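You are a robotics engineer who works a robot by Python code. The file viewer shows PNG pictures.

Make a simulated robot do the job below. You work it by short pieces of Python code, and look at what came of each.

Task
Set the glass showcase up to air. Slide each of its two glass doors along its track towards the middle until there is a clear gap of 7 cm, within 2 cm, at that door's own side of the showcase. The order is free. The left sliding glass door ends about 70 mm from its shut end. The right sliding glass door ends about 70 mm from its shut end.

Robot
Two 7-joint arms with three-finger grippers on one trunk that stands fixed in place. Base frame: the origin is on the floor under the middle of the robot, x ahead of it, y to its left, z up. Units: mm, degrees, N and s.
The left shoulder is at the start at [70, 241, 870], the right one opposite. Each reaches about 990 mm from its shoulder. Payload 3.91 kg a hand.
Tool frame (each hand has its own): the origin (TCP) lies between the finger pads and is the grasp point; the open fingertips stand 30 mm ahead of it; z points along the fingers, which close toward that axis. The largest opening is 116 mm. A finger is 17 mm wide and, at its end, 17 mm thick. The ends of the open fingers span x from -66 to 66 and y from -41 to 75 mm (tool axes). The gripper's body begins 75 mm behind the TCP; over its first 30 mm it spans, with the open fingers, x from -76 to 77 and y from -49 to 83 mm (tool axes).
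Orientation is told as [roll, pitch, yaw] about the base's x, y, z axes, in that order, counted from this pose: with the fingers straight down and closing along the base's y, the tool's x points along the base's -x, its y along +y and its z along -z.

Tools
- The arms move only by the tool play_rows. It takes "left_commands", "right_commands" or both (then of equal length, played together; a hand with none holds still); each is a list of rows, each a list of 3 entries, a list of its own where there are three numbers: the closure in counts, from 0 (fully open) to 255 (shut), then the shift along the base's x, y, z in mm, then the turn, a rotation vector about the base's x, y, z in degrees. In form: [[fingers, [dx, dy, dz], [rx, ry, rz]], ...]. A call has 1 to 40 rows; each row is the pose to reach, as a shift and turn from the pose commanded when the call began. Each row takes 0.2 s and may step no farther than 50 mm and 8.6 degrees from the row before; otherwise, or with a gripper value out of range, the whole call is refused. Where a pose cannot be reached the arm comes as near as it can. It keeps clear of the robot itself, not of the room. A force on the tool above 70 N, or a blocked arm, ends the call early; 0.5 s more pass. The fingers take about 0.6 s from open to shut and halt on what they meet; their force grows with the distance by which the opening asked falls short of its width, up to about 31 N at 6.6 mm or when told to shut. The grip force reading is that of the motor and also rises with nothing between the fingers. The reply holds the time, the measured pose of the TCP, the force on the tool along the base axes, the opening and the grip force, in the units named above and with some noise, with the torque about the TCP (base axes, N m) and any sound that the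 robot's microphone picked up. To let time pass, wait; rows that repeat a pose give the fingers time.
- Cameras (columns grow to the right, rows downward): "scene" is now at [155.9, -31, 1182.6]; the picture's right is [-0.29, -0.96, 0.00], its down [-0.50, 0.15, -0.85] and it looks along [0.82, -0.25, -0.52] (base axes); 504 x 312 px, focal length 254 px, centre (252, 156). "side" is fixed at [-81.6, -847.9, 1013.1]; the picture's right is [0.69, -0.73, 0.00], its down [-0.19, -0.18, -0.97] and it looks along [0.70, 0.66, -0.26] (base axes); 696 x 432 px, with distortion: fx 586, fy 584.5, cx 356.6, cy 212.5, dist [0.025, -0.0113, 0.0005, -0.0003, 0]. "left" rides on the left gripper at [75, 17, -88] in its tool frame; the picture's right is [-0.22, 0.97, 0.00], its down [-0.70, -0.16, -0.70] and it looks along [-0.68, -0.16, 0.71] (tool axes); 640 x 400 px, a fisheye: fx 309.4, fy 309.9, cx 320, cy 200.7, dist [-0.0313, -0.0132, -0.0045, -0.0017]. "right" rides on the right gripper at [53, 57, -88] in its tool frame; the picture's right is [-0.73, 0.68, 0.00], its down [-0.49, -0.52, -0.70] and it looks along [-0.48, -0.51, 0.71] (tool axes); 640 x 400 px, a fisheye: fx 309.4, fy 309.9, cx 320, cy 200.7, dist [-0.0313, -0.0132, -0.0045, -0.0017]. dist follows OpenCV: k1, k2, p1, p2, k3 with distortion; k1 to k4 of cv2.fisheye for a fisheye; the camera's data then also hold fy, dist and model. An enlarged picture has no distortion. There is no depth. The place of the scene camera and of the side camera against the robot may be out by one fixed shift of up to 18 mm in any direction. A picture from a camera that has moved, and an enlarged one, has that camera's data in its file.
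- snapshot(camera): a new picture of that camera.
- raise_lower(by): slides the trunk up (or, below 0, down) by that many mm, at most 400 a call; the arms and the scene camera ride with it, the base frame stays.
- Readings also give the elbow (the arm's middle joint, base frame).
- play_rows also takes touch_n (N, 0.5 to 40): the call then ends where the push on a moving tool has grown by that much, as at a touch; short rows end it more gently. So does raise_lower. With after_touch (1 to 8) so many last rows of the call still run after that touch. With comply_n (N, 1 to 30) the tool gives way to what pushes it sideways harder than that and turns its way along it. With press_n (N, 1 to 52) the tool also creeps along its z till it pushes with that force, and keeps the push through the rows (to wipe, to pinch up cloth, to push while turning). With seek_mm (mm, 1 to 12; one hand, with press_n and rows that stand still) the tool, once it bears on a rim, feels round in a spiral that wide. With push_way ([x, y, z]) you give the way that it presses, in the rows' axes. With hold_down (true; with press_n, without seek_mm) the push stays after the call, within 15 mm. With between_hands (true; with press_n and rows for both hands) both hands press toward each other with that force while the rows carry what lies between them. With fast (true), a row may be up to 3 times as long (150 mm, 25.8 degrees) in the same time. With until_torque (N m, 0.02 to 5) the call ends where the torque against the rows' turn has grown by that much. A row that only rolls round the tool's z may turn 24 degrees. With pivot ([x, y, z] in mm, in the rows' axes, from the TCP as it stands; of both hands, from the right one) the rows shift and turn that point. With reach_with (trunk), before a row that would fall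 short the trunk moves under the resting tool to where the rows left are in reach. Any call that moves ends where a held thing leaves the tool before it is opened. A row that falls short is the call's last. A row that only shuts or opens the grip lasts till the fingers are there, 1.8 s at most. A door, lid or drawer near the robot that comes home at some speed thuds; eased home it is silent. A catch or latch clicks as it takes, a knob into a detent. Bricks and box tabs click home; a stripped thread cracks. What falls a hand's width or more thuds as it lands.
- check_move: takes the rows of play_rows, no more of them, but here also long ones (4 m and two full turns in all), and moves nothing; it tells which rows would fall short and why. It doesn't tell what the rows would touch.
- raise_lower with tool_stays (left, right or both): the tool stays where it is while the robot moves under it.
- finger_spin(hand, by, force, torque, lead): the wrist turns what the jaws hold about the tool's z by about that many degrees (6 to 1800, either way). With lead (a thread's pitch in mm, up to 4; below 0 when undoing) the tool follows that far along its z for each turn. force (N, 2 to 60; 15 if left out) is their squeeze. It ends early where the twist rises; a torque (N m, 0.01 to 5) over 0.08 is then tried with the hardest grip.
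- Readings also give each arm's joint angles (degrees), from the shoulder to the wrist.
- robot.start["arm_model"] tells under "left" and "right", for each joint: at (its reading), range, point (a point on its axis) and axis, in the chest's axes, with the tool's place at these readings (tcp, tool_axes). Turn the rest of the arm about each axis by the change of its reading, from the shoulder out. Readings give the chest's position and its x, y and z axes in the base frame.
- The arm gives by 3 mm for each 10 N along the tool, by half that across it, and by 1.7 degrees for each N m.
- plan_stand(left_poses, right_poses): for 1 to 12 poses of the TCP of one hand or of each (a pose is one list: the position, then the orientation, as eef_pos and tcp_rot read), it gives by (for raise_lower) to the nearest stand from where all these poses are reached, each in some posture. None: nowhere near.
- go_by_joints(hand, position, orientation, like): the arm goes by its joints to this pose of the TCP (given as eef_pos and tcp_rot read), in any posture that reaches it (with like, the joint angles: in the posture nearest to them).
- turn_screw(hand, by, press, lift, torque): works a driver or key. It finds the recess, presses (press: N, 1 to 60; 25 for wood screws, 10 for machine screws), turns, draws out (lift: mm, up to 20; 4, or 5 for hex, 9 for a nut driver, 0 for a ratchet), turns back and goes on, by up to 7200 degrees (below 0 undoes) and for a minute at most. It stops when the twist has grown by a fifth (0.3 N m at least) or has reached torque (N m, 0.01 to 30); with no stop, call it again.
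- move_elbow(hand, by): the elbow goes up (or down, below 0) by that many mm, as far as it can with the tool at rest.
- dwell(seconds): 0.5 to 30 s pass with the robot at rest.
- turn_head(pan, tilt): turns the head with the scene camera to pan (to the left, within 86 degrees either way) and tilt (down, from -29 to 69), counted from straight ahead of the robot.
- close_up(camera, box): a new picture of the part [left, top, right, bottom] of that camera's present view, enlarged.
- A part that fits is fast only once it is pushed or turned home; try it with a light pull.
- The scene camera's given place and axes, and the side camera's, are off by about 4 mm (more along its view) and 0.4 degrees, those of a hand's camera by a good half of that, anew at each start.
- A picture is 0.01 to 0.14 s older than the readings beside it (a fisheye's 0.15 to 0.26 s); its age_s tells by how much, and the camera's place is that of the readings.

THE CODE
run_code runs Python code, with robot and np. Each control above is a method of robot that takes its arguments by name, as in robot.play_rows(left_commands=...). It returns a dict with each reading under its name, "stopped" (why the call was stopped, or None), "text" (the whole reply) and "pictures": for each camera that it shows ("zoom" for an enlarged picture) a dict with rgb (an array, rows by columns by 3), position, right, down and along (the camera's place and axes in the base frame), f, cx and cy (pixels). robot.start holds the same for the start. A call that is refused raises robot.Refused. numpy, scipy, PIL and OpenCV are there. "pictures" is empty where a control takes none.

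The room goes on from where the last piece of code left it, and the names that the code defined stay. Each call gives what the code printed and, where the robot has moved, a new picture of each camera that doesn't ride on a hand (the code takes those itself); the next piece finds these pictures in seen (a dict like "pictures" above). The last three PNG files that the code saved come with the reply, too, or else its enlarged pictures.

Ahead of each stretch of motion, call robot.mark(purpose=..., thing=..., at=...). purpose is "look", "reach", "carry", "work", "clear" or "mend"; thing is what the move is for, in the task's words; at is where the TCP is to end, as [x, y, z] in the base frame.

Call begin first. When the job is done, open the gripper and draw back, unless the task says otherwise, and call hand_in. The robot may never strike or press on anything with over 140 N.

Request:
begin()

```text
The code runs in /workdir/runs/start0.
time_s: 0.0
left_eef_pos: [548.5, 197.4, 762.6]
left_tcp_rot: [0.0, 0.2, 0.0]
left_wrist_force: [0.1, 0.3, 0.6]
left_wrist_torque: [-0.03, 0.02, 0.01]
left_width: 115.8
left_grip_force: 0.1
left_joint angles: [160.5, 0.3, 6.2, 109.4, 13.0, -59.9, 23.7]
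left_elbow: [225.2, 241.2, 1206.0]
right_eef_pos: [522.6, -325.0, 789.8]
right_tcp_rot: [0.0, 0.1, -0.1]
right_wrist_force: [-0.5, -1.0, 0.2]
right_wrist_torque: [0.03, -0.03, 0.01]
right_width: 116.0
right_grip_force: 0.1
right_joint angles: [166.6, 7.4, -7.1, 111.8, 10.3, -63.2, 12.5]
right_elbow: [186.2, -292.2, 1220.4]
trunk travel left (down, up): [-407.0, 433.0]
chest position: [2.0, -0.7, 869.7]
chest axes: [[1.0, -0.0002, -0.0034], [0.0002, 1.0, 0.0004], [0.0034, -0.0004, 1.0]]
head pan, tilt: [-16.7, 31.2]
at 0 s; pictures: scene, side
```

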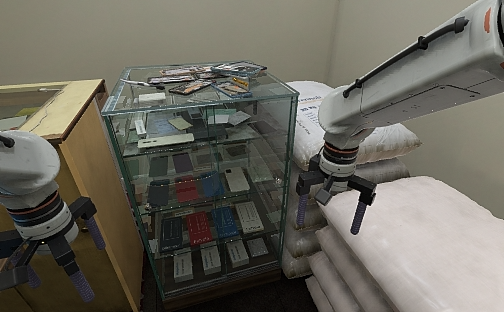

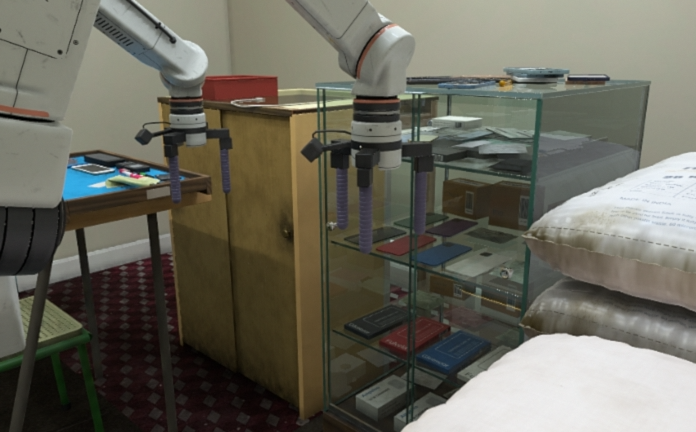

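```python
from PIL import Image
import cv2
print(robot.start.keys())
print(robot.start['arm_model'])
def save(p,n):
    Image.fromarray(p['rgb']).save(n)
def info(p):
    return {k:v for k,v in p.items() if k!='rgb'}
z1=robot.close_up(camera='scene',box=[90,50,320,312])['pictures']['zoom']; save(z1,'z1.png'); print(info(z1), z1['rgb'].shape)
z2=robot.close_up(camera='side',box=[290,60,580,432])['pictures']['zoom']; save(z2,'z2.png'); print(info(z2), z2['rgb'].shape)
for k,p in robot.start['pictures'].items(): print(k,info(p))
```

```text
dict_keys(['stopped', 'text', 'time_s', 'left_eef_pos', 'left_tcp_rot', 'left_wrist_force', 'left_wrist_torque', 'left_width', 'left_grip_force', 'left_joint angles', 'left_elbow', 'right_eef_pos', 'right_tcp_rot', 'right_wrist_force', 'right_wrist_torque', 'right_width', 'right_grip_force', 'right_joint angles', 'right_elbow', 'trunk travel left (down, up)', 'chest position', 'chest axes', 'head pan, tilt', 'pictures', 'arm_model'])
{'left': {'at': [160.53, 0.33, 6.16, 109.37, 13.03, -59.86, 23.66], 'range': [[-66.0, 170.0], [-23.0, 147.0], [-147.0, 147.0], [2.0, 144.0], [-164.0, 164.0], [-164.0, 164.0], [-172.0, 172.0]], 'point': [[67.0, 165.4, 0.5], [67.0, 241.4, 0.5], [103.7, 242.0, 105.3], [219.7, 240.1, 339.2], [336.8, 226.2, 287.0], [542.6, 198.8, 122.1], [542.9, 198.8, 67.1]], 'axis': [[0.0, -1.0, 0.0004], [-0.944, 0.0001, 0.33], [-0.33, -0.0061, -0.9439], [0.0995, 0.9942, -0.0412], [-0.7761, 0.1034, 0.622], [-0.3506, -0.7929, 0.4985], [-0.0059, 0.0004, 1.0]], 'slides': [False, False, False, False, False, False, False], 'tcp': [543.9, 198.7, -102.9], 'tool_axes': [[-1.0, 0.0002, -0.0059], [0.0002, 1.0, -0.0004], [0.0059, -0.0004, -1.0]]}, 'right': {'at': [166.64, 7.35, -7.07, 111.83, 10.33, -63.21, 12.47], 'range': [[-66.0, 170.0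], [-23.0, 147.0], [-147.0, 147.0], [2.0, 144.0], [-164.0, 164.0], [-164.0, 164.0], [-172.0, 172.0]], 'point': [[67.0, -164.7, 0.7], [67.0, -240.6, 0.7], [92.1, -254.8, 107.9], [182.0, -291.8, 350.3], [301.5, -305.4, 303.8], [516.1, -322.9, 149.2], [516.5, -323.0, 94.2]], 'axis': [[0.0, -1.0, 0.0004], [0.9737, -0.0001, -0.2278], [0.2259, -0.1276, 0.9658], [0.1488, 0.9843, 0.0952], [0.8097, -0.066, -0.5832], [0.19, -0.8461, -0.4981], [0.0061, -0.0011, -1.0]], 'slides': [False, False, False, False, False, False, False], 'tcp': [517.5, -323.2, -75.8], 'tool_axes': [[-1.0, -0.0001, -0.006], [-0.0001, 1.0, -0.0011], [0.0061, -0.0011, -1.0]]}}
{'position': array([ 155.9,  -31. , 1182.6]), 'right': array([-2.872e-01, -9.579e-01,  6.000e-04]), 'down': array([-0.4998,  0.1494, -0.8532]), 'along': array([ 0.8171, -0.2453, -0.5216]), 'f': 302.7, 'cx': 300.1, 'cy': 126.2, 'age_s': 0.046} (312, 504, 3)
{'position': array([ -81.6, -847.9, 1013.1]), 'right': array([ 0.6858, -0.7277,  0.    ]), 'down': array([-0.1899, -0.179 , -0.9654]), 'along': array([ 0.7025,  0.6621, -0.2609]), 'f': 684.3, 'cx': 280.6, 'cy': 178.2, 'age_s': 0.054} (434, 696, 3)
scene {'position': array([ 155.9,  -31. , 1182.6]), 'right': array([-2.872e-01, -9.579e-01,  6.000e-04]), 'down': array([-0.4998,  0.1494, -0.8532]), 'along': array([ 0.8171, -0.2453, -0.5216]), 'f': 254.2, 'cx': 252.0, 'cy': 156.0, 'age_s': 0.046}
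right {'position': array([ 471. , -267.4,  876.5]), 'right': array([ 0.7321,  0.6811, -0.0015]), 'down': array([ 0.4873, -0.5222,  0.6999]), 'along': array([ 0.476 , -0.5131, -0.7142]), 'f': 309.4, 'cx': 320.0, 'cy': 200.7, 'fy': 309.9, 'dist': array([-0.0313, -0.0132, -0.0045, -0.0017]), 'model': 'fisheye', 'age_s': 0.223}
left {'position': array([474.6, 216.7, 849.9]), 'right': array([2.242e-01, 9.746e-01, 3.000e-04]), 'down': array([ 0.6967, -0.1604,  0.6992]), 'along': array([ 0.6814, -0.1566, -0.7149]), 'f': 309.4, 'cx': 320.0, 'cy': 200.7, 'fy': 309.9, 'dist': array([-0.0313, -0.0132, -0.0045, -0.0017]), 'model': 'fisheye', 'age_s': 0.218}
side {'position': array([ -81.6, -847.9, 1013.1]), 'right': array([ 0.6858, -0.7277,  0.    ]), 'down': array([-0.1899, -0.179 , -0.9654]), 'along': array([ 0.7025,  0.6621, -0.2609]), 'f': 586.0, 'cx': 356.6, 'cy': 212.5, 'fy': 584.5, 'dist': array([ 0.025 , -0.0113,  0.0005, -0.0003,  0.    ]), 'model': 'radial', 'age_s': 0.054}
at 0 s; pictures: z1.png, z2.png
```

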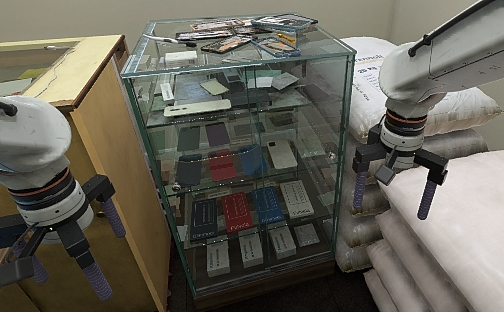

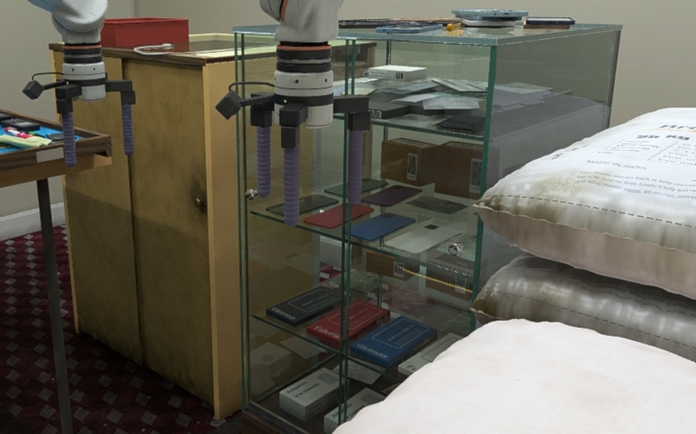

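```python
def cu(cam,cx,cy,w):
    h=w*0.62
    return robot.close_up(camera=cam,box=[cx-w/2,cy-h/2,cx+w/2,cy+h/2])['pictures']['zoom']
def mosaic(ps,n,cols=2):
    ims=[p['rgb'] for p in ps]
    H=max(i.shape[0] for i in ims); W=max(i.shape[1] for i in ims)
    rows=(len(ims)+cols-1)//cols
    M=np.zeros((rows*H,cols*W,3),np.uint8)
    for k,i in enumerate(ims):
        M[(k//cols)*H:(k//cols)*H+i.shape[0],(k%cols)*W:(k%cols)*W+i.shape[1]]=i
    Image.fromarray(M).save(n)
sL=cu('scene',148,206,84); sR=cu('scene',277,181,84)
dL=cu('side',332,226,116); dR=cu('side',507,272,116)
mosaic([sL,sR],'a.png'); mosaic([dL,dR],'b.png')
hl=robot.snapshot(camera='left')['pictures']['left'];hr=robot.snapshot(camera='right')['pictures']['right']
mosaic([hl,hr],'c.png')
```

```text
at 0 s; pictures: a.png, b.png, c.png
```

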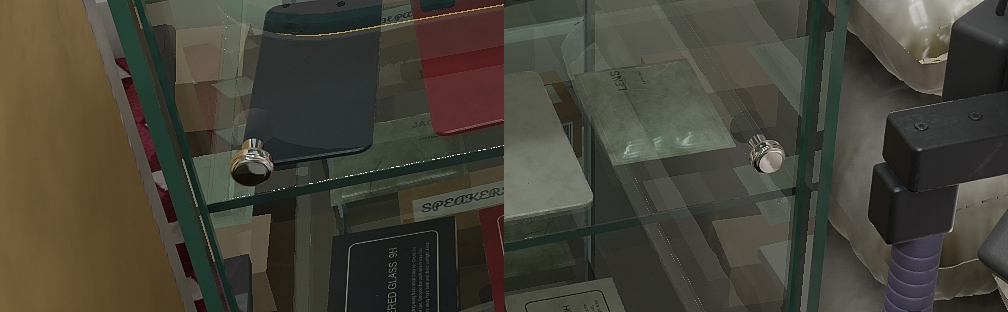

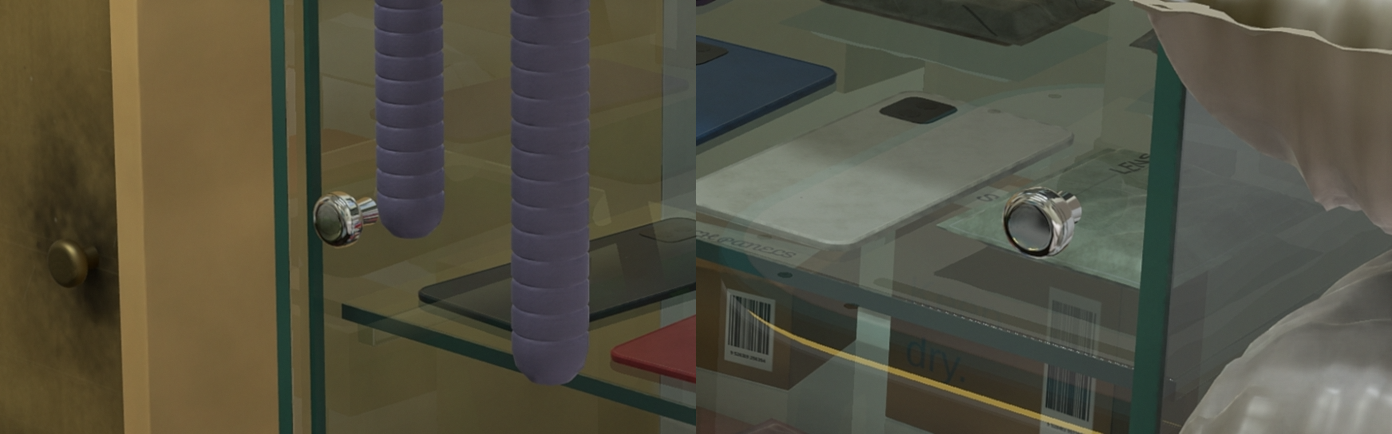

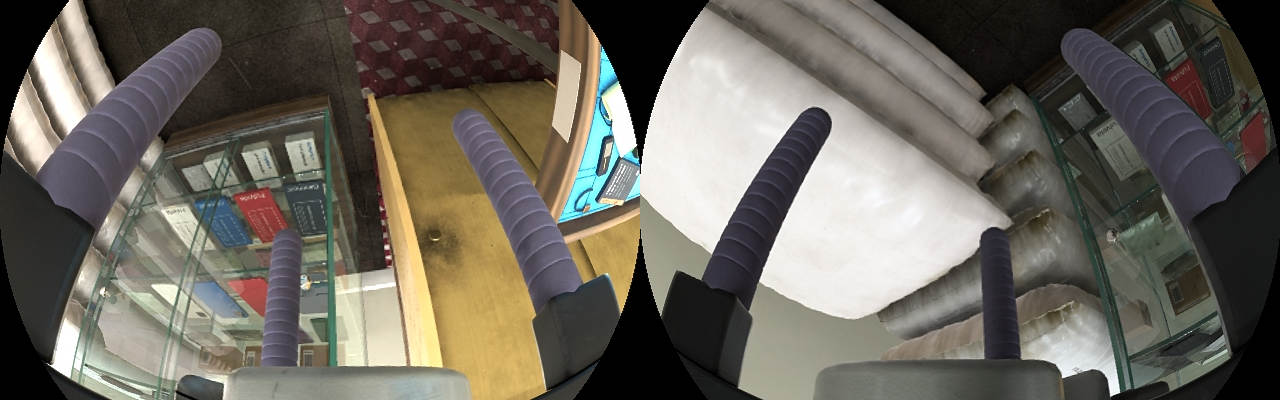

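```python
def ray(p,u,v):
    fx=p['f']; fy=p.get('fy',fx)
    if 'dist' in p and p.get('model')=='fisheye':
        K=np.array([[fx,0,p['cx']],[0,fy,p['cy']],[0,0,1.]])
        x,y=cv2.fisheye.undistortPoints(np.array([[[u,v]]],float),K,np.array(p['dist'],float))[0,0]
    elif 'dist' in p:
        K=np.array([[fx,0,p['cx']],[0,fy,p['cy']],[0,0,1.]])
        x,y=cv2.undistortPoints(np.array([[[u,v]]],float),K,np.array(p['dist'],float))[0,0]
    else:
        x,y=(u-p['cx'])/fx,(v-p['cy'])/fy
    d=np.array(p['along'])+x*np.array(p['right'])+y*np.array(p['down'])
    return np.array(p['position'],float),d/np.linalg.norm(d)
def tri(rs):
    A=np.zeros((3,3));b=np.zeros(3)
    for o,d in rs:
        M=np.eye(3)-np.outer(d,d);A+=M;b+=M@o
    X=np.linalg.solve(A,b)
    return X.round(1),[round(float(np.linalg.norm(np.cross(X-o,d))),1) for o,d in rs]
def proj(p,X):
    d=np.array(X,float)-p['position']
    c=np.array([d@p['right'],d@p['down'],d@p['along']])
    fx=p['f']; fy=p.get('fy',fx)
    x,y=c[0]/c[2],c[1]/c[2]
    if p.get('model')=='fisheye':
        r=np.hypot(c[0],c[1]);th=np.arctan2(r,c[2]);k=p['dist']
        td=th*(1+k[0]*th**2+k[1]*th**4+k[2]*th**6+k[3]*th**8)
        x,y=c[0]/r*td,c[1]/r*td
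    elif 'dist' in p:
        k=p['dist'];r2=x*x+y*y;s=1+k[0]*r2+k[1]*r2*r2
        x,y=x*s+2*k[2]*x*y+k[3]*(r2+2*x*x),y*s+k[2]*(r2+2*y*y)+2*k[3]*x*y
    return np.array([fx*x+p['cx'],fy*y+p['cy']])
print('L',tri([ray(sL,251,165),ray(dL,337,218)]))
print('R',tri([ray(sR,767-504,158),ray(dR,1038-696,222)]))
print('Lbase',tri([ray(sL,253,146),ray(dL,374,209)]))
print('Rbase',tri([ray(sR,758-504,141),ray(dR,1068-696,209)]))
lL=cu('left',308,283,70); lR=cu('left',104,292,70); rR=cu('right',1111-640,236,70); rL=cu('right',1245-640,105,70)
mosaic([lL,lR,rR,rL],'a.png')
```

```text
L (array([842.1, 112.9, 616.3]), [4.6, 4.6])
R (array([ 853. , -345.1,  615.1]), [5.2, 5.2])
Lbase (array([861.2, 112.7, 615. ]), [5.9, 5.9])
Rbase (array([ 870.4, -346. ,  615.1]), [4.8, 4.8])
at 0 s; pictures: a.png
```

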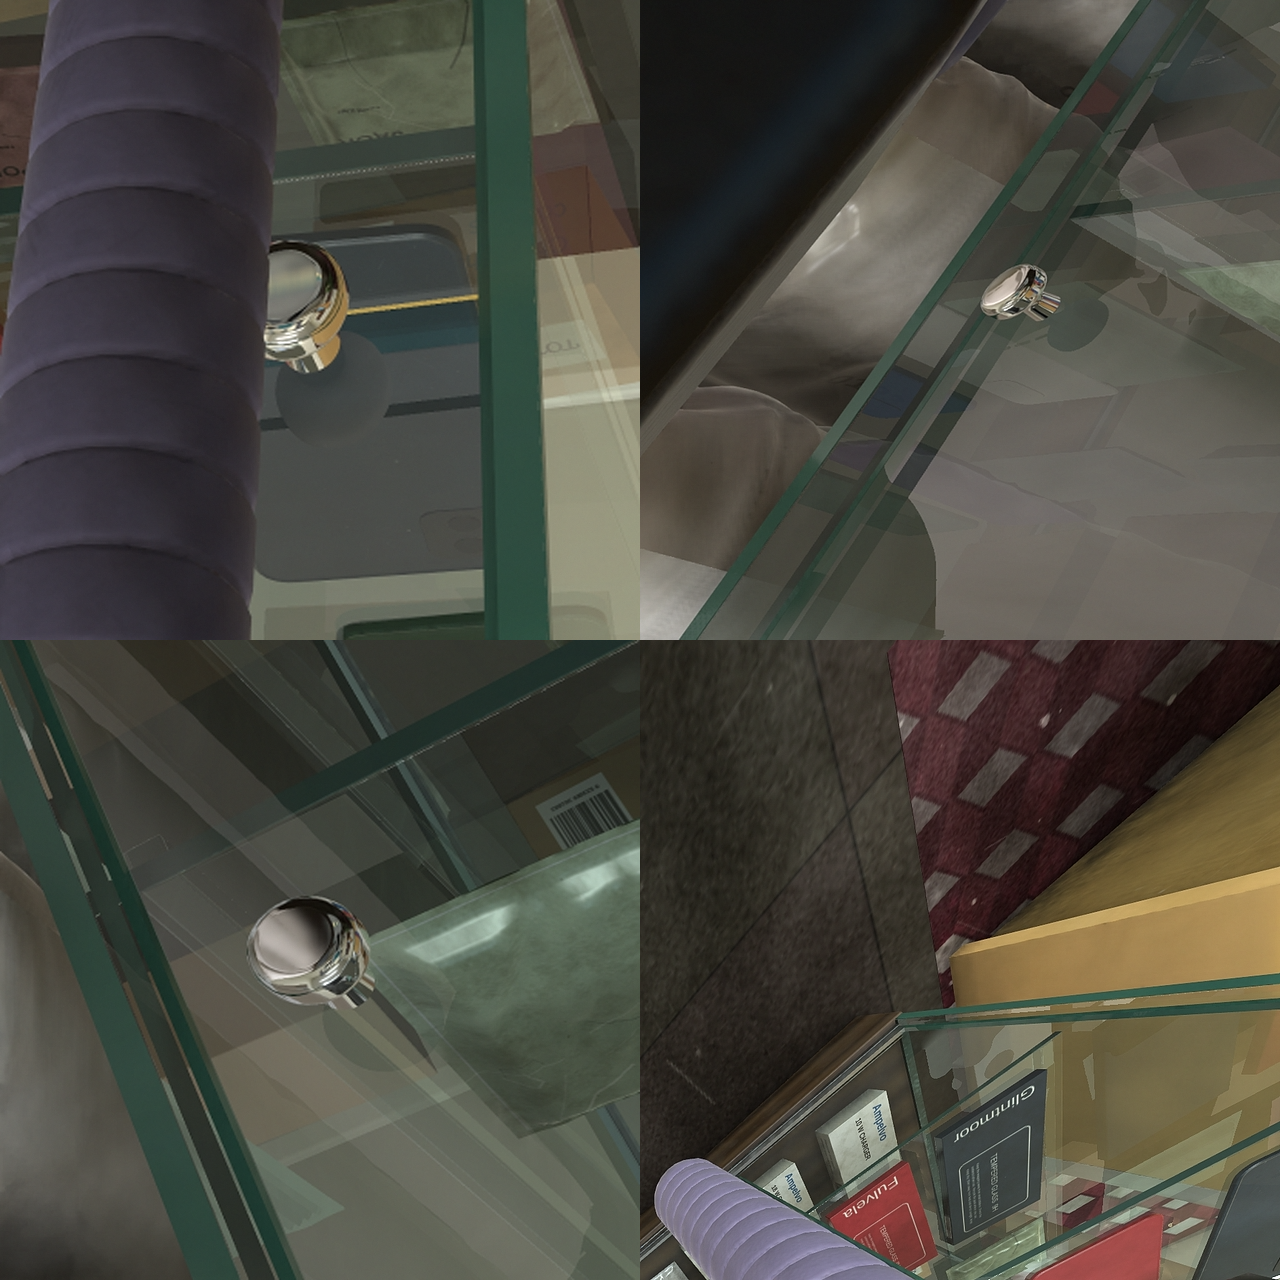

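```python
print('R head hands',tri([ray(lR,374,292),ray(rR,308,311)]))
print('R face hands',tri([ray(lR,363,287),ray(rR,294,296)]))
print('R head all',tri([ray(lR,374,292),ray(rR,308,311),ray(sR,767-504,158),ray(dR,1038-696,222)]))
print('L head all',tri([ray(lL,297,297),ray(sL,251,165),ray(dL,337,218)]))
print(proj(hr,[842,113,616]),proj(rL,[842,113,616]),info(rL))
a=cu('scene',205,105,220); b=cu('scene',215,270,160); c=cu('side',430,110,260); d=cu('side',400,370,200)
mosaic([a,b],'a.png');mosaic([c,d],'b.png')
u,v=proj(hr,[842,113,616])
rL=cu('right',min(u,600),v,70); save(rL,'c.png')
```

```text
R head hands (array([ 858.9, -352.9,  618.3]), [0.4, 0.4])
R face hands (array([ 853.2, -352.7,  618.3]), [0.9, 0.9])
R head all (array([ 853.2, -347.4,  618.5]), [3.3, 5.3, 8.8, 1.7])
L head all (array([840.5, 110.9, 619.6]), [3.8, 6.5, 3.2])
[647.04028925  77.23154929] [1003.51357551  335.99646366] {'position': array([ 471. , -267.4,  876.5]), 'right': array([ 0.7321,  0.6811, -0.0015]), 'down': array([ 0.4873, -0.5222,  0.6999]), 'along': array([ 0.476 , -0.5131, -0.7142]), 'f': 354.2, 'cx': -119.8, 'cy': 759.4, 'age_s': 0.223}
Traceback (most recent call last):
  File "code4", line 7, in <module>
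    a=cu('scene',205,105,220); b=cu('scene',215,270,160); c=cu('side',430,110,260); d=cu('side',400,370,200)
                                 ~~^^^^^^^^^^^^^^^^^^^^^
  File "code2", line 4, in cu
    return robot.close_up(camera=cam,box=[cx-w/2,cy-h/2,cx+w/2,cy+h/2])['pictures']['zoom']
           ~~~~~~~~~~~~~~^^^^^^^^^^^^^^^^^^^^^^^^^^^^^^^^^^^^^^^^^^^^^^
Refused: 319.6 is not a number from 0 to 312
at 0 s; pictures: 014_zoom.png
```

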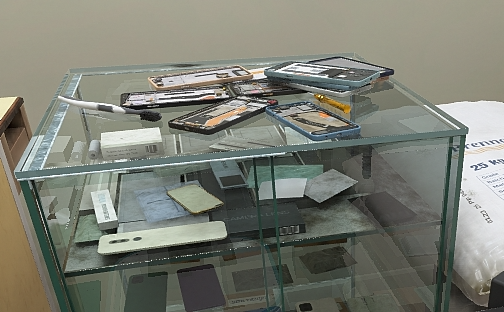

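```python
SZ={'scene':(504,312),'side':(696,432),'left':(640,400),'right':(640,400)}
def cu(cam,cx,cy,w):
    h=w*0.62; W,H=SZ[cam]
    cx=min(max(cx,w/2),W-w/2); cy=min(max(cy,h/2),H-h/2)
    return robot.close_up(camera=cam,box=[float(max(0,cx-w/2)),float(max(0,cy-h/2)),float(min(W,cx+w/2)),float(min(H,cy+h/2))])['pictures']['zoom']
s1=cu('scene',112,118,84); s2=cu('scene',205,112,84); s3=cu('scene',290,105,84); s4=cu('scene',330,200,120)
d1=cu('side',330,100,116); d2=cu('side',425,105,116); d3=cu('side',540,110,116); d4=cu('side',340,400,116)
mosaic([s1,s2,s3,s4],'a.png');mosaic([d1,d2,d3,d4],'b.png')
```

```text
at 0 s; pictures: a.png, b.png
```

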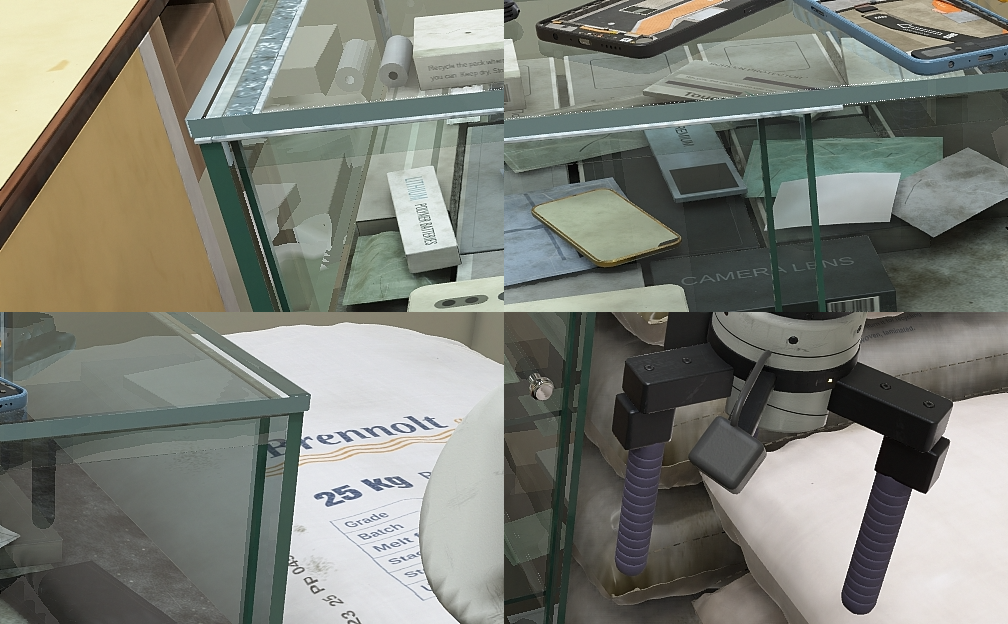

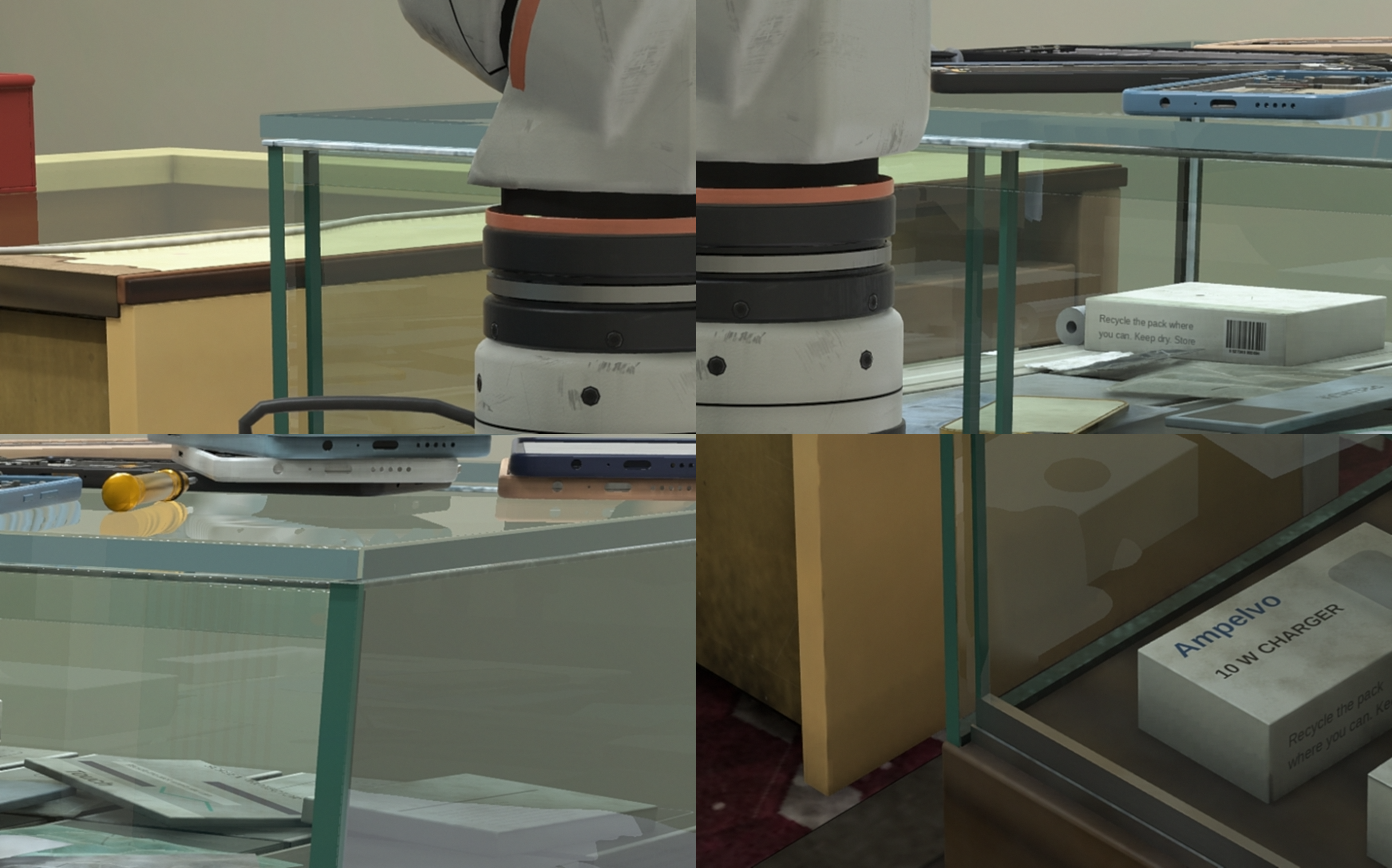

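```python
TL=tri([ray(s1,187,121),ray(d1,260,114)]);TR=tri([ray(s3,310,83),ray(d3,361,115)])
print(TL,TR)
print('mid edges',tri([ray(s2,762-504,119),ray(d2,976-696,149)]),tri([ray(s2,806-504,116),ray(d2,1009-696,151)]))
print('L door edge top',tri([ray(s1,236,143),ray(d1,311,151)]),'L side',tri([ray(s1,211,145),ray(d1,276,147)]))
print('R side',tri([ray(s3,296,416-312),ray(d3,338,585-434)]))
hl=robot.snapshot(camera='left')['pictures']['left'];hr=robot.snapshot(camera='right')['pictures']['right']
l1=cu('left',350,200,300); l2=cu('left',250,125,200); r1=cu('right',420,200,300); r2=cu('right',470,45,200)
mosaic([l1,l2,r1,r2],'a.png')
s5=cu('scene',70,170,160); s6=cu('scene',400,220,210); s7=cu('scene',220,280,140)
mosaic([s5,s6,s7],'b.png')
```

```text
(array([845.8, 158.1, 946.3]), [4.6, 4.6]) (array([ 847. , -391.6,  946.4]), [4.8, 4.8])
mid edges (array([ 866.7, -107.4,  930.3]), [7.1, 7.1]) (array([ 859.2, -127.3,  931.5]), [6.3, 6.3])
L door edge top (array([858.8, 145.1, 931.3]), [6.1, 6.1]) L side (array([848.6, 152.7, 934. ]), [4.8, 4.8])
R side (array([ 847.7, -385.2,  936.1]), [5.1, 5.1])
at 0 s; pictures: a.png, b.png
```

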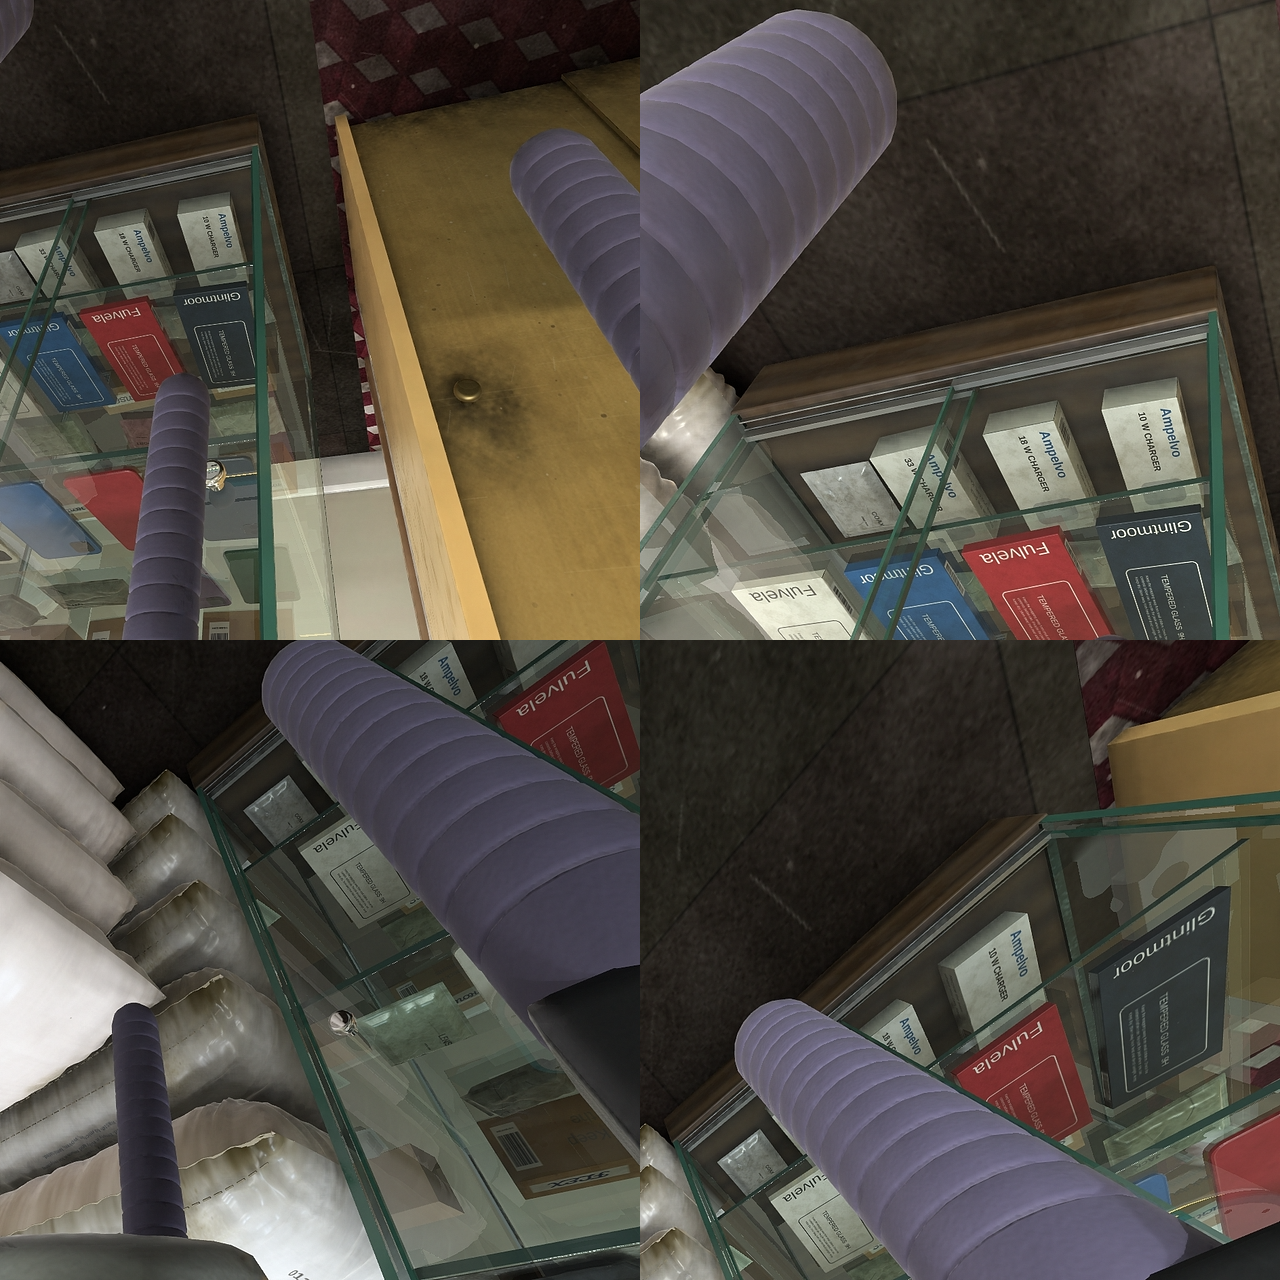

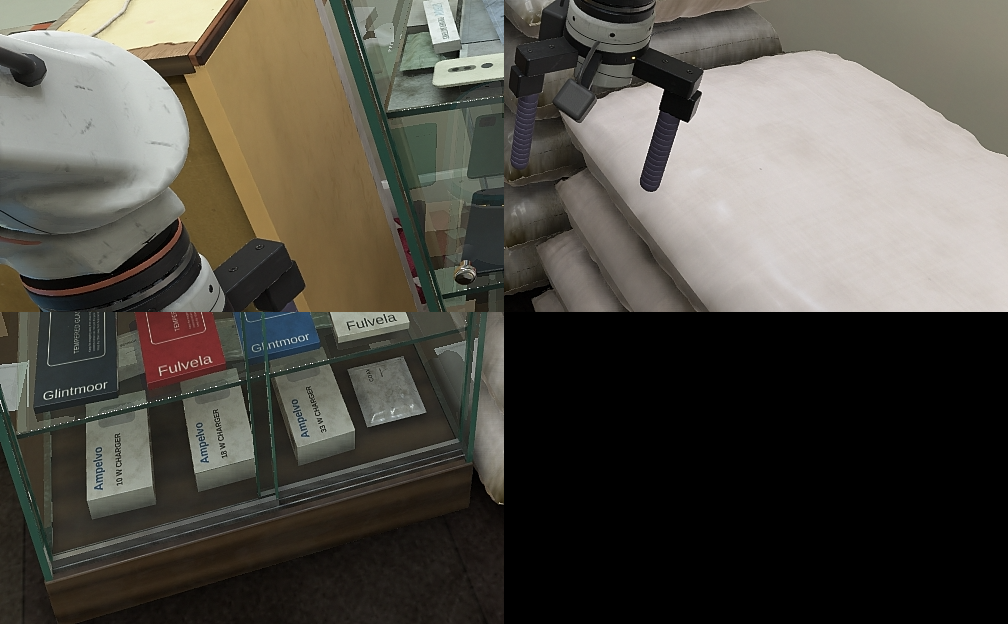

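```python
print('cab top corner',tri([ray(s5,195,57),ray(d1,120,279)]))
print('cab bottom corner',tri([ray(l1,336,117),ray(r2,1109-640,742-640),ray(d4,829-696,795-434)]))
print('case bottom L',tri([ray(l2,1213-640,313),ray(r2,1045-640,818-640)]),tri([ray(s7,48,580-312),ray(d4,953-696,745-434)]))
print('case bottom R',tri([ray(l2,737-640,415),ray(r1,200,792-640)]))
print('sack corner',tri([ray(s6,562-504,118),ray(r1,163,1000-640)]))
def onz(r,z): o,d=r; return (o+d*(z-o[2])/d[2]).round(0)
def onx(r,x): o,d=r; return (o+d*(x-o[0])/d[0]).round(1)
sc=robot.start['pictures']['scene']; sd=robot.start['pictures']['side']
for uv in [(316,199),(335,232),(360,262),(400,296),(420,310)]:
    print(uv,[onz(ray(sc,*uv),z) for z in (520,580,640)])
for uv in [(370,225),(300,162),(230,110),(150,55),(70,8)]:
    print(uv,[onz(ray(hr,*uv),z) for z in (520,580,640)])
print(onx(ray(lL,297,297),848),onx(ray(lL,287,284),843))
# knob size
for p,w,X in [(rR,120,[858,-353,618]),(dR,71,[853,-345,615]),(sL,43,[842,113,616])]:
    d=np.array(X)-p['position']; print(w/p['f']*(d@p['along']),info(p))
```

```text
cab top corner (array([874.7, 276.8, 875.2]), [4.9, 4.9])
cab bottom corner (array([887.5, 270.4,  -3.9]), [0.6, 2.0, 1.6])
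case bottom L (array([858.3, 147.4,  95.5]), [0.5, 0.5]) (array([853.6, 156.4,  89.3]), [6.0, 6.0])
case bottom R (array([ 864.8, -396.3,   89.4]), [3.0, 3.0])
sack corner (array([ 533.2, -305.8,  798.8]), [12.5, 12.5])
(316, 199) [array([ 813., -490.,  520.]), array([ 753., -448.,  580.]), array([ 694., -407.,  640.])]
(335, 232) [array([ 646., -469.,  520.]), array([ 601., -429.,  580.]), array([ 557., -390.,  640.])]
(360, 262) [array([ 524., -477.,  520.]), array([ 490., -436.,  580.]), array([ 457., -396.,  640.])]
(400, 296) [array([ 406., -513.,  520.]), array([ 384., -469.,  580.]), array([ 361., -426.,  640.])]
(420, 310) [array([ 363., -534.,  520.]), array([ 344., -488.,  580.]), array([ 326., -443.,  640.])]
(370, 225) [array([ 814., -507.,  520.]), array([ 756., -467.,  580.]), array([ 699., -426.,  640.])]
(300, 162) [array([ 634., -486.,  520.]), array([ 607., -449.,  580.]), array([ 579., -412.,  640.])]
(230, 110) [array([ 508., -482.,  520.]), array([ 502., -446.,  580.]), array([ 495., -410.,  640.])]
(150, 55) [array([ 370., -481.,  520.]), array([ 387., -445.,  580.]), array([ 404., -409.,  640.])]
(70, 8) [array([ 188., -486.,  520.]), array([ 236., -449.,  580.]), array([ 283., -412.,  640.])]
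[848.  108.2 619.2] [843.  107.6 619.4]
24.297516409124356 {'position': array([ 471. , -267.4,  876.5]), 'right': array([ 0.7321,  0.6811, -0.0015]), 'down': array([ 0.4873, -0.5222,  0.6999]), 'along': array([ 0.476 , -0.5131, -0.7142]), 'f': 2038.5, 'cx': -806.9, 'cy': 51.2, 'age_s': 0.223}
21.99482999858337 {'position': array([ -81.6, -847.9, 1013.1]), 'right': array([ 0.6858, -0.7277,  0.    ]), 'down': array([-0.1899, -0.179 , -0.9654]), 'along': array([ 0.7025,  0.6621, -0.2609]), 'f': 3529.5, 'cx': -556.1, 'cy': -141.5, 'age_s': 0.054}
23.138579920020977 {'position': array([ 155.9,  -31. , 1182.6]), 'right': array([-2.872e-01, -9.579e-01,  6.000e-04]), 'down': array([-0.4998,  0.1494, -0.8532]), 'along': array([ 0.8171, -0.2453, -0.5216]), 'f': 1525.4, 'cx': 876.0, 'cy': -144.0, 'age_s': 0.046}
at 0 s; pictures: none, as the robot has not moved
```

```python
e1=cu('side',520,360,330); e2=cu('side',150,190,200); e3=cu('left',90,120,200); e4=cu('left',570,170,160)
mosaic([e1,e2,e3,e4],'a.png')
```

```text
at 0 s; pictures: a.png
```

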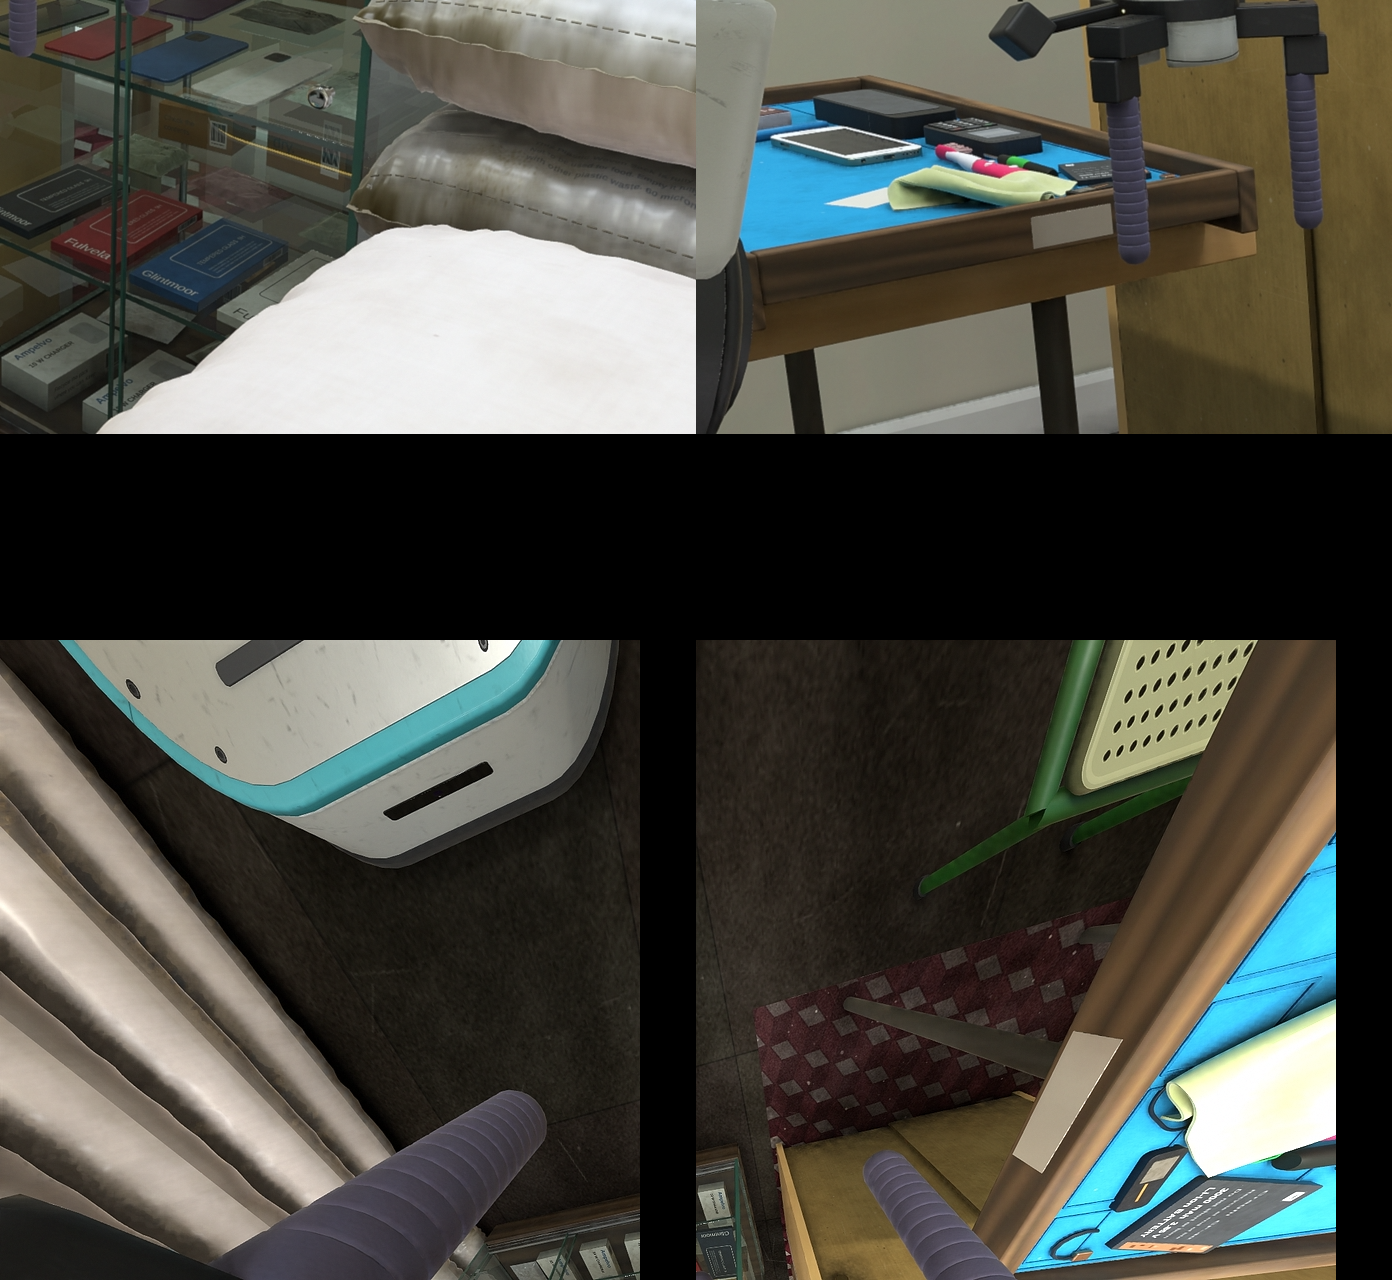

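```python
print('table label',tri([ray(e2,1032-696,219),ray(e4,1122-696,1039-640)]),tri([ray(e2,1032-696,251),ray(e4,1074-696,1032-640)]))
print('table corner',tri([ray(e2,1254-696,170),ray(e4,995-696,1278-640)]))
def ony(r,y): o,d=r; return (o+d*(y-o[1])/d[1]).round(0)
for uv in [(98,432),(200,360),(290,295),(355,242),(390,227),(440,225)]:
    print(uv,[ony(ray(e1,*uv),y) for y in (-420,-450,-480,-510)])
# back stack corners
print(tri([ray(e1,346,208),ray(r1,215,985-640)]),tri([ray(e1,353,20),ray(r1,273,1133-640)]))
from scipy.spatial.transform import Rotation as Rot
R0=np.diag([-1.,1,-1])
def Rtool(rpy): return Rot.from_euler('xyz',rpy,degrees=True).as_matrix()@R0
def rpy(R): return Rot.from_matrix(R@R0.T).as_euler('xyz',degrees=True)
st=robot.start
KL=np.array([848,108,619.]);KR=np.array([858.5,-353,618.3])
for roll in (0,60,-60):
    Rg=(Rot.from_euler('x',roll,degrees=True)*Rot.from_euler('y',-90,degrees=True))
    rv=Rg.as_rotvec(degrees=True)
    p=KL-[100,0,0]-st['left_eef_pos']
    r=robot.check_move(left_commands=[[150,list(p),list(rv)],[150,list(p+[84,0,0]),list(rv)],[150,list(p+[84,-70,0]),list(rv)]])
    print(roll,r['text'])
rv=[0,-90,0];p=KR-[100,0,0]-st['right_eef_pos']
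r=robot.check_move(right_commands=[[150,list(p),list(rv)],[150,list(p+[84,0,0]),list(rv)],[150,list(p+[84,70,0]),list(rv)]]);print(r)
```

```text
table label (array([523.7, 355.8, 721.2]), [2.0, 2.0]) (array([523.5, 357.2, 700.1]), [3.1, 3.1])
table corner (array([690.1, 374.3, 718.9]), [8.6, 8.6])
(98, 432) [array([ 460., -420.,  521.]), array([ 422., -450.,  556.]), array([ 384., -480.,  590.]), array([ 346., -510.,  625.])]
(200, 360) [array([ 574., -420.,  521.]), array([ 528., -450.,  555.]), array([ 482., -480.,  590.]), array([ 436., -510.,  624.])]
(290, 295) [array([ 694., -420.,  521.]), array([ 640., -450.,  556.]), array([ 585., -480.,  590.]), array([ 531., -510.,  625.])]
(355, 242) [array([ 796., -420.,  528.]), array([ 734., -450.,  562.]), array([ 673., -480.,  596.]), array([ 611., -510.,  630.])]
(390, 227) [array([ 859., -420.,  518.]), array([ 793., -450.,  553.]), array([ 727., -480.,  587.]), array([ 661., -510.,  622.])]
(440, 225) [array([ 965., -420.,  481.]), array([ 892., -450.,  518.]), array([ 818., -480.,  555.]), array([ 745., -510.,  593.])]
(array([ 782.1, -420.2,  568.4]), [6.2, 6.2]) (array([ 784.8, -409. ,  721. ]), [1.3, 1.3])
0 every row is in reach
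60 every row is in reach
-60 every row is in reach
{'stopped': None, 'text': 'every row is in reach', 'every row is in reach': '', 'pictures': {}}
at 0 s; pictures: scene, side
```

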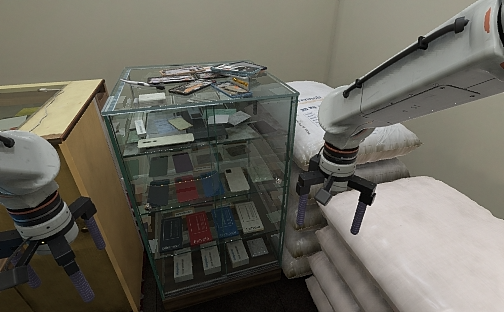

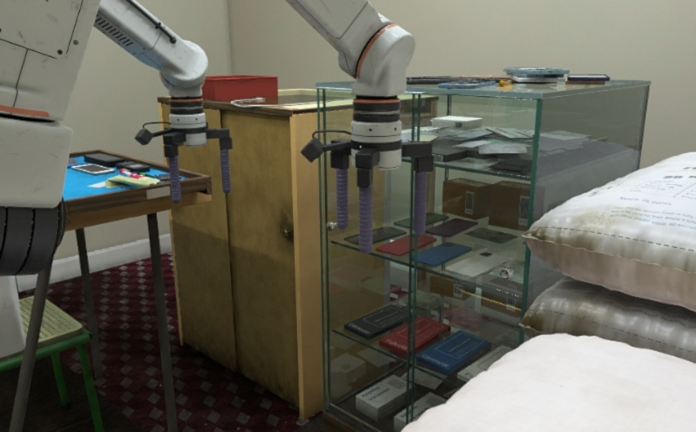

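```python
RL=(Rot.from_euler('x',-60,degrees=True)*Rot.from_euler('y',-90,degrees=True)).as_matrix()@R0
RR=(Rot.from_euler('z',-7,degrees=True)*Rot.from_euler('y',-90,degrees=True)).as_matrix()@R0
cmd={h:[np.array(st[h+'_eef_pos'],float),Rtool(st[h+'_tcp_rot'])] for h in('left','right')}
def ease(n):
    t=np.arange(1,n+1)/n; return t*t*(3-2*t)
def rows_to(h,P,R,g,n):
    dp=np.array(P,float)-cmd[h][0]; rv=Rot.from_matrix(R@cmd[h][1].T).as_rotvec(degrees=True)
    gs=g if hasattr(g,'__len__') else [g]*n
    return [[int(gg),[float(x) for x in dp*s],[float(x) for x in rv*s]] for s,gg in zip(ease(n),gs)]
PL=KL-RL[:,2]*95; PR=KR-RR[:,2]*95
n=20; g=np.round(150*ease(n))
lr=rows_to('left',PL,RL,g,n); rr=rows_to('right',PR,RR,g,n)
c=robot.check_move(left_commands=lr,right_commands=rr);print(c['text'],PL,PR)
if c['text']=='every row is in reach':
    robot.mark(purpose='reach',thing='knobs of the left and right sliding glass doors',at=[float(x) for x in PL])
    r=robot.play_rows(left_commands=lr,right_commands=rr);print(r['text'])
    cmd={'left':[PL,RL],'right':[PR,RR]}
    hl2=robot.snapshot(camera='left')['pictures']['left'];hr2=robot.snapshot(camera='right')['pictures']['right']
    mosaic([hl2,hr2],'a.png')
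    print(proj(hl2,KL),proj(hr2,KR))
    l3=cu('left',*proj(hl2,KL),130);r3=cu('right',*proj(hr2,KR),130);mosaic([l3,r3],'b.png')
    print(proj(l3,KL),proj(r3,KR))
```

```text
every row is in reach [753. 108. 619.] [ 764.20811559 -341.42241238  618.3       ]
time_s: 5.1
left_eef_pos: [752.0, 108.2, 618.5]
left_tcp_rot: [-90.1, -29.9, 90.1]
left_wrist_force: [0.1, -0.3, -0.4]
left_wrist_torque: [0.01, 0.0, 0.04]
left_width: 48.6
left_grip_force: 0.1
left_joint angles: [110.9, 3.0, 21.0, 100.8, -24.5, 96.6, 9.3]
left_elbow: [428.7, 249.3, 976.7]
right_eef_pos: [764.3, -340.1, 619.6]
right_tcp_rot: [-154.0, -89.7, 146.9]
right_wrist_force: [0.2, -0.6, 0.1]
right_wrist_torque: [-0.01, 0.01, 0.0]
right_width: 49.2
right_grip_force: 0.1
right_joint angles: [114.2, 3.3, -7.1, 100.8, -26.3, 91.9, -22.6]
right_elbow: [421.9, -264.4, 989.7]
left joints allow a turn about the tool's z of: [70.0, -210.0]
right joints allow a turn about the tool's z of: [250.0, -90.0]
trunk travel left (down, up): [-407.0, 433.0]
chest position: [3.9, -0.0, 868.9]
chest axes: [[1.0, 0.0, -0.0047], [0.0, 1.0, 0.0005], [0.0047, -0.0005, 1.0]]
head pan, tilt: [-16.7, 31.2]
[320.20963955  86.06202256] [314.64907249  85.65109728]
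[319.86599448 339.01390285] [322.85463544 340.26136004]
at 5 s; pictures: scene, side, a.png, b.png
```

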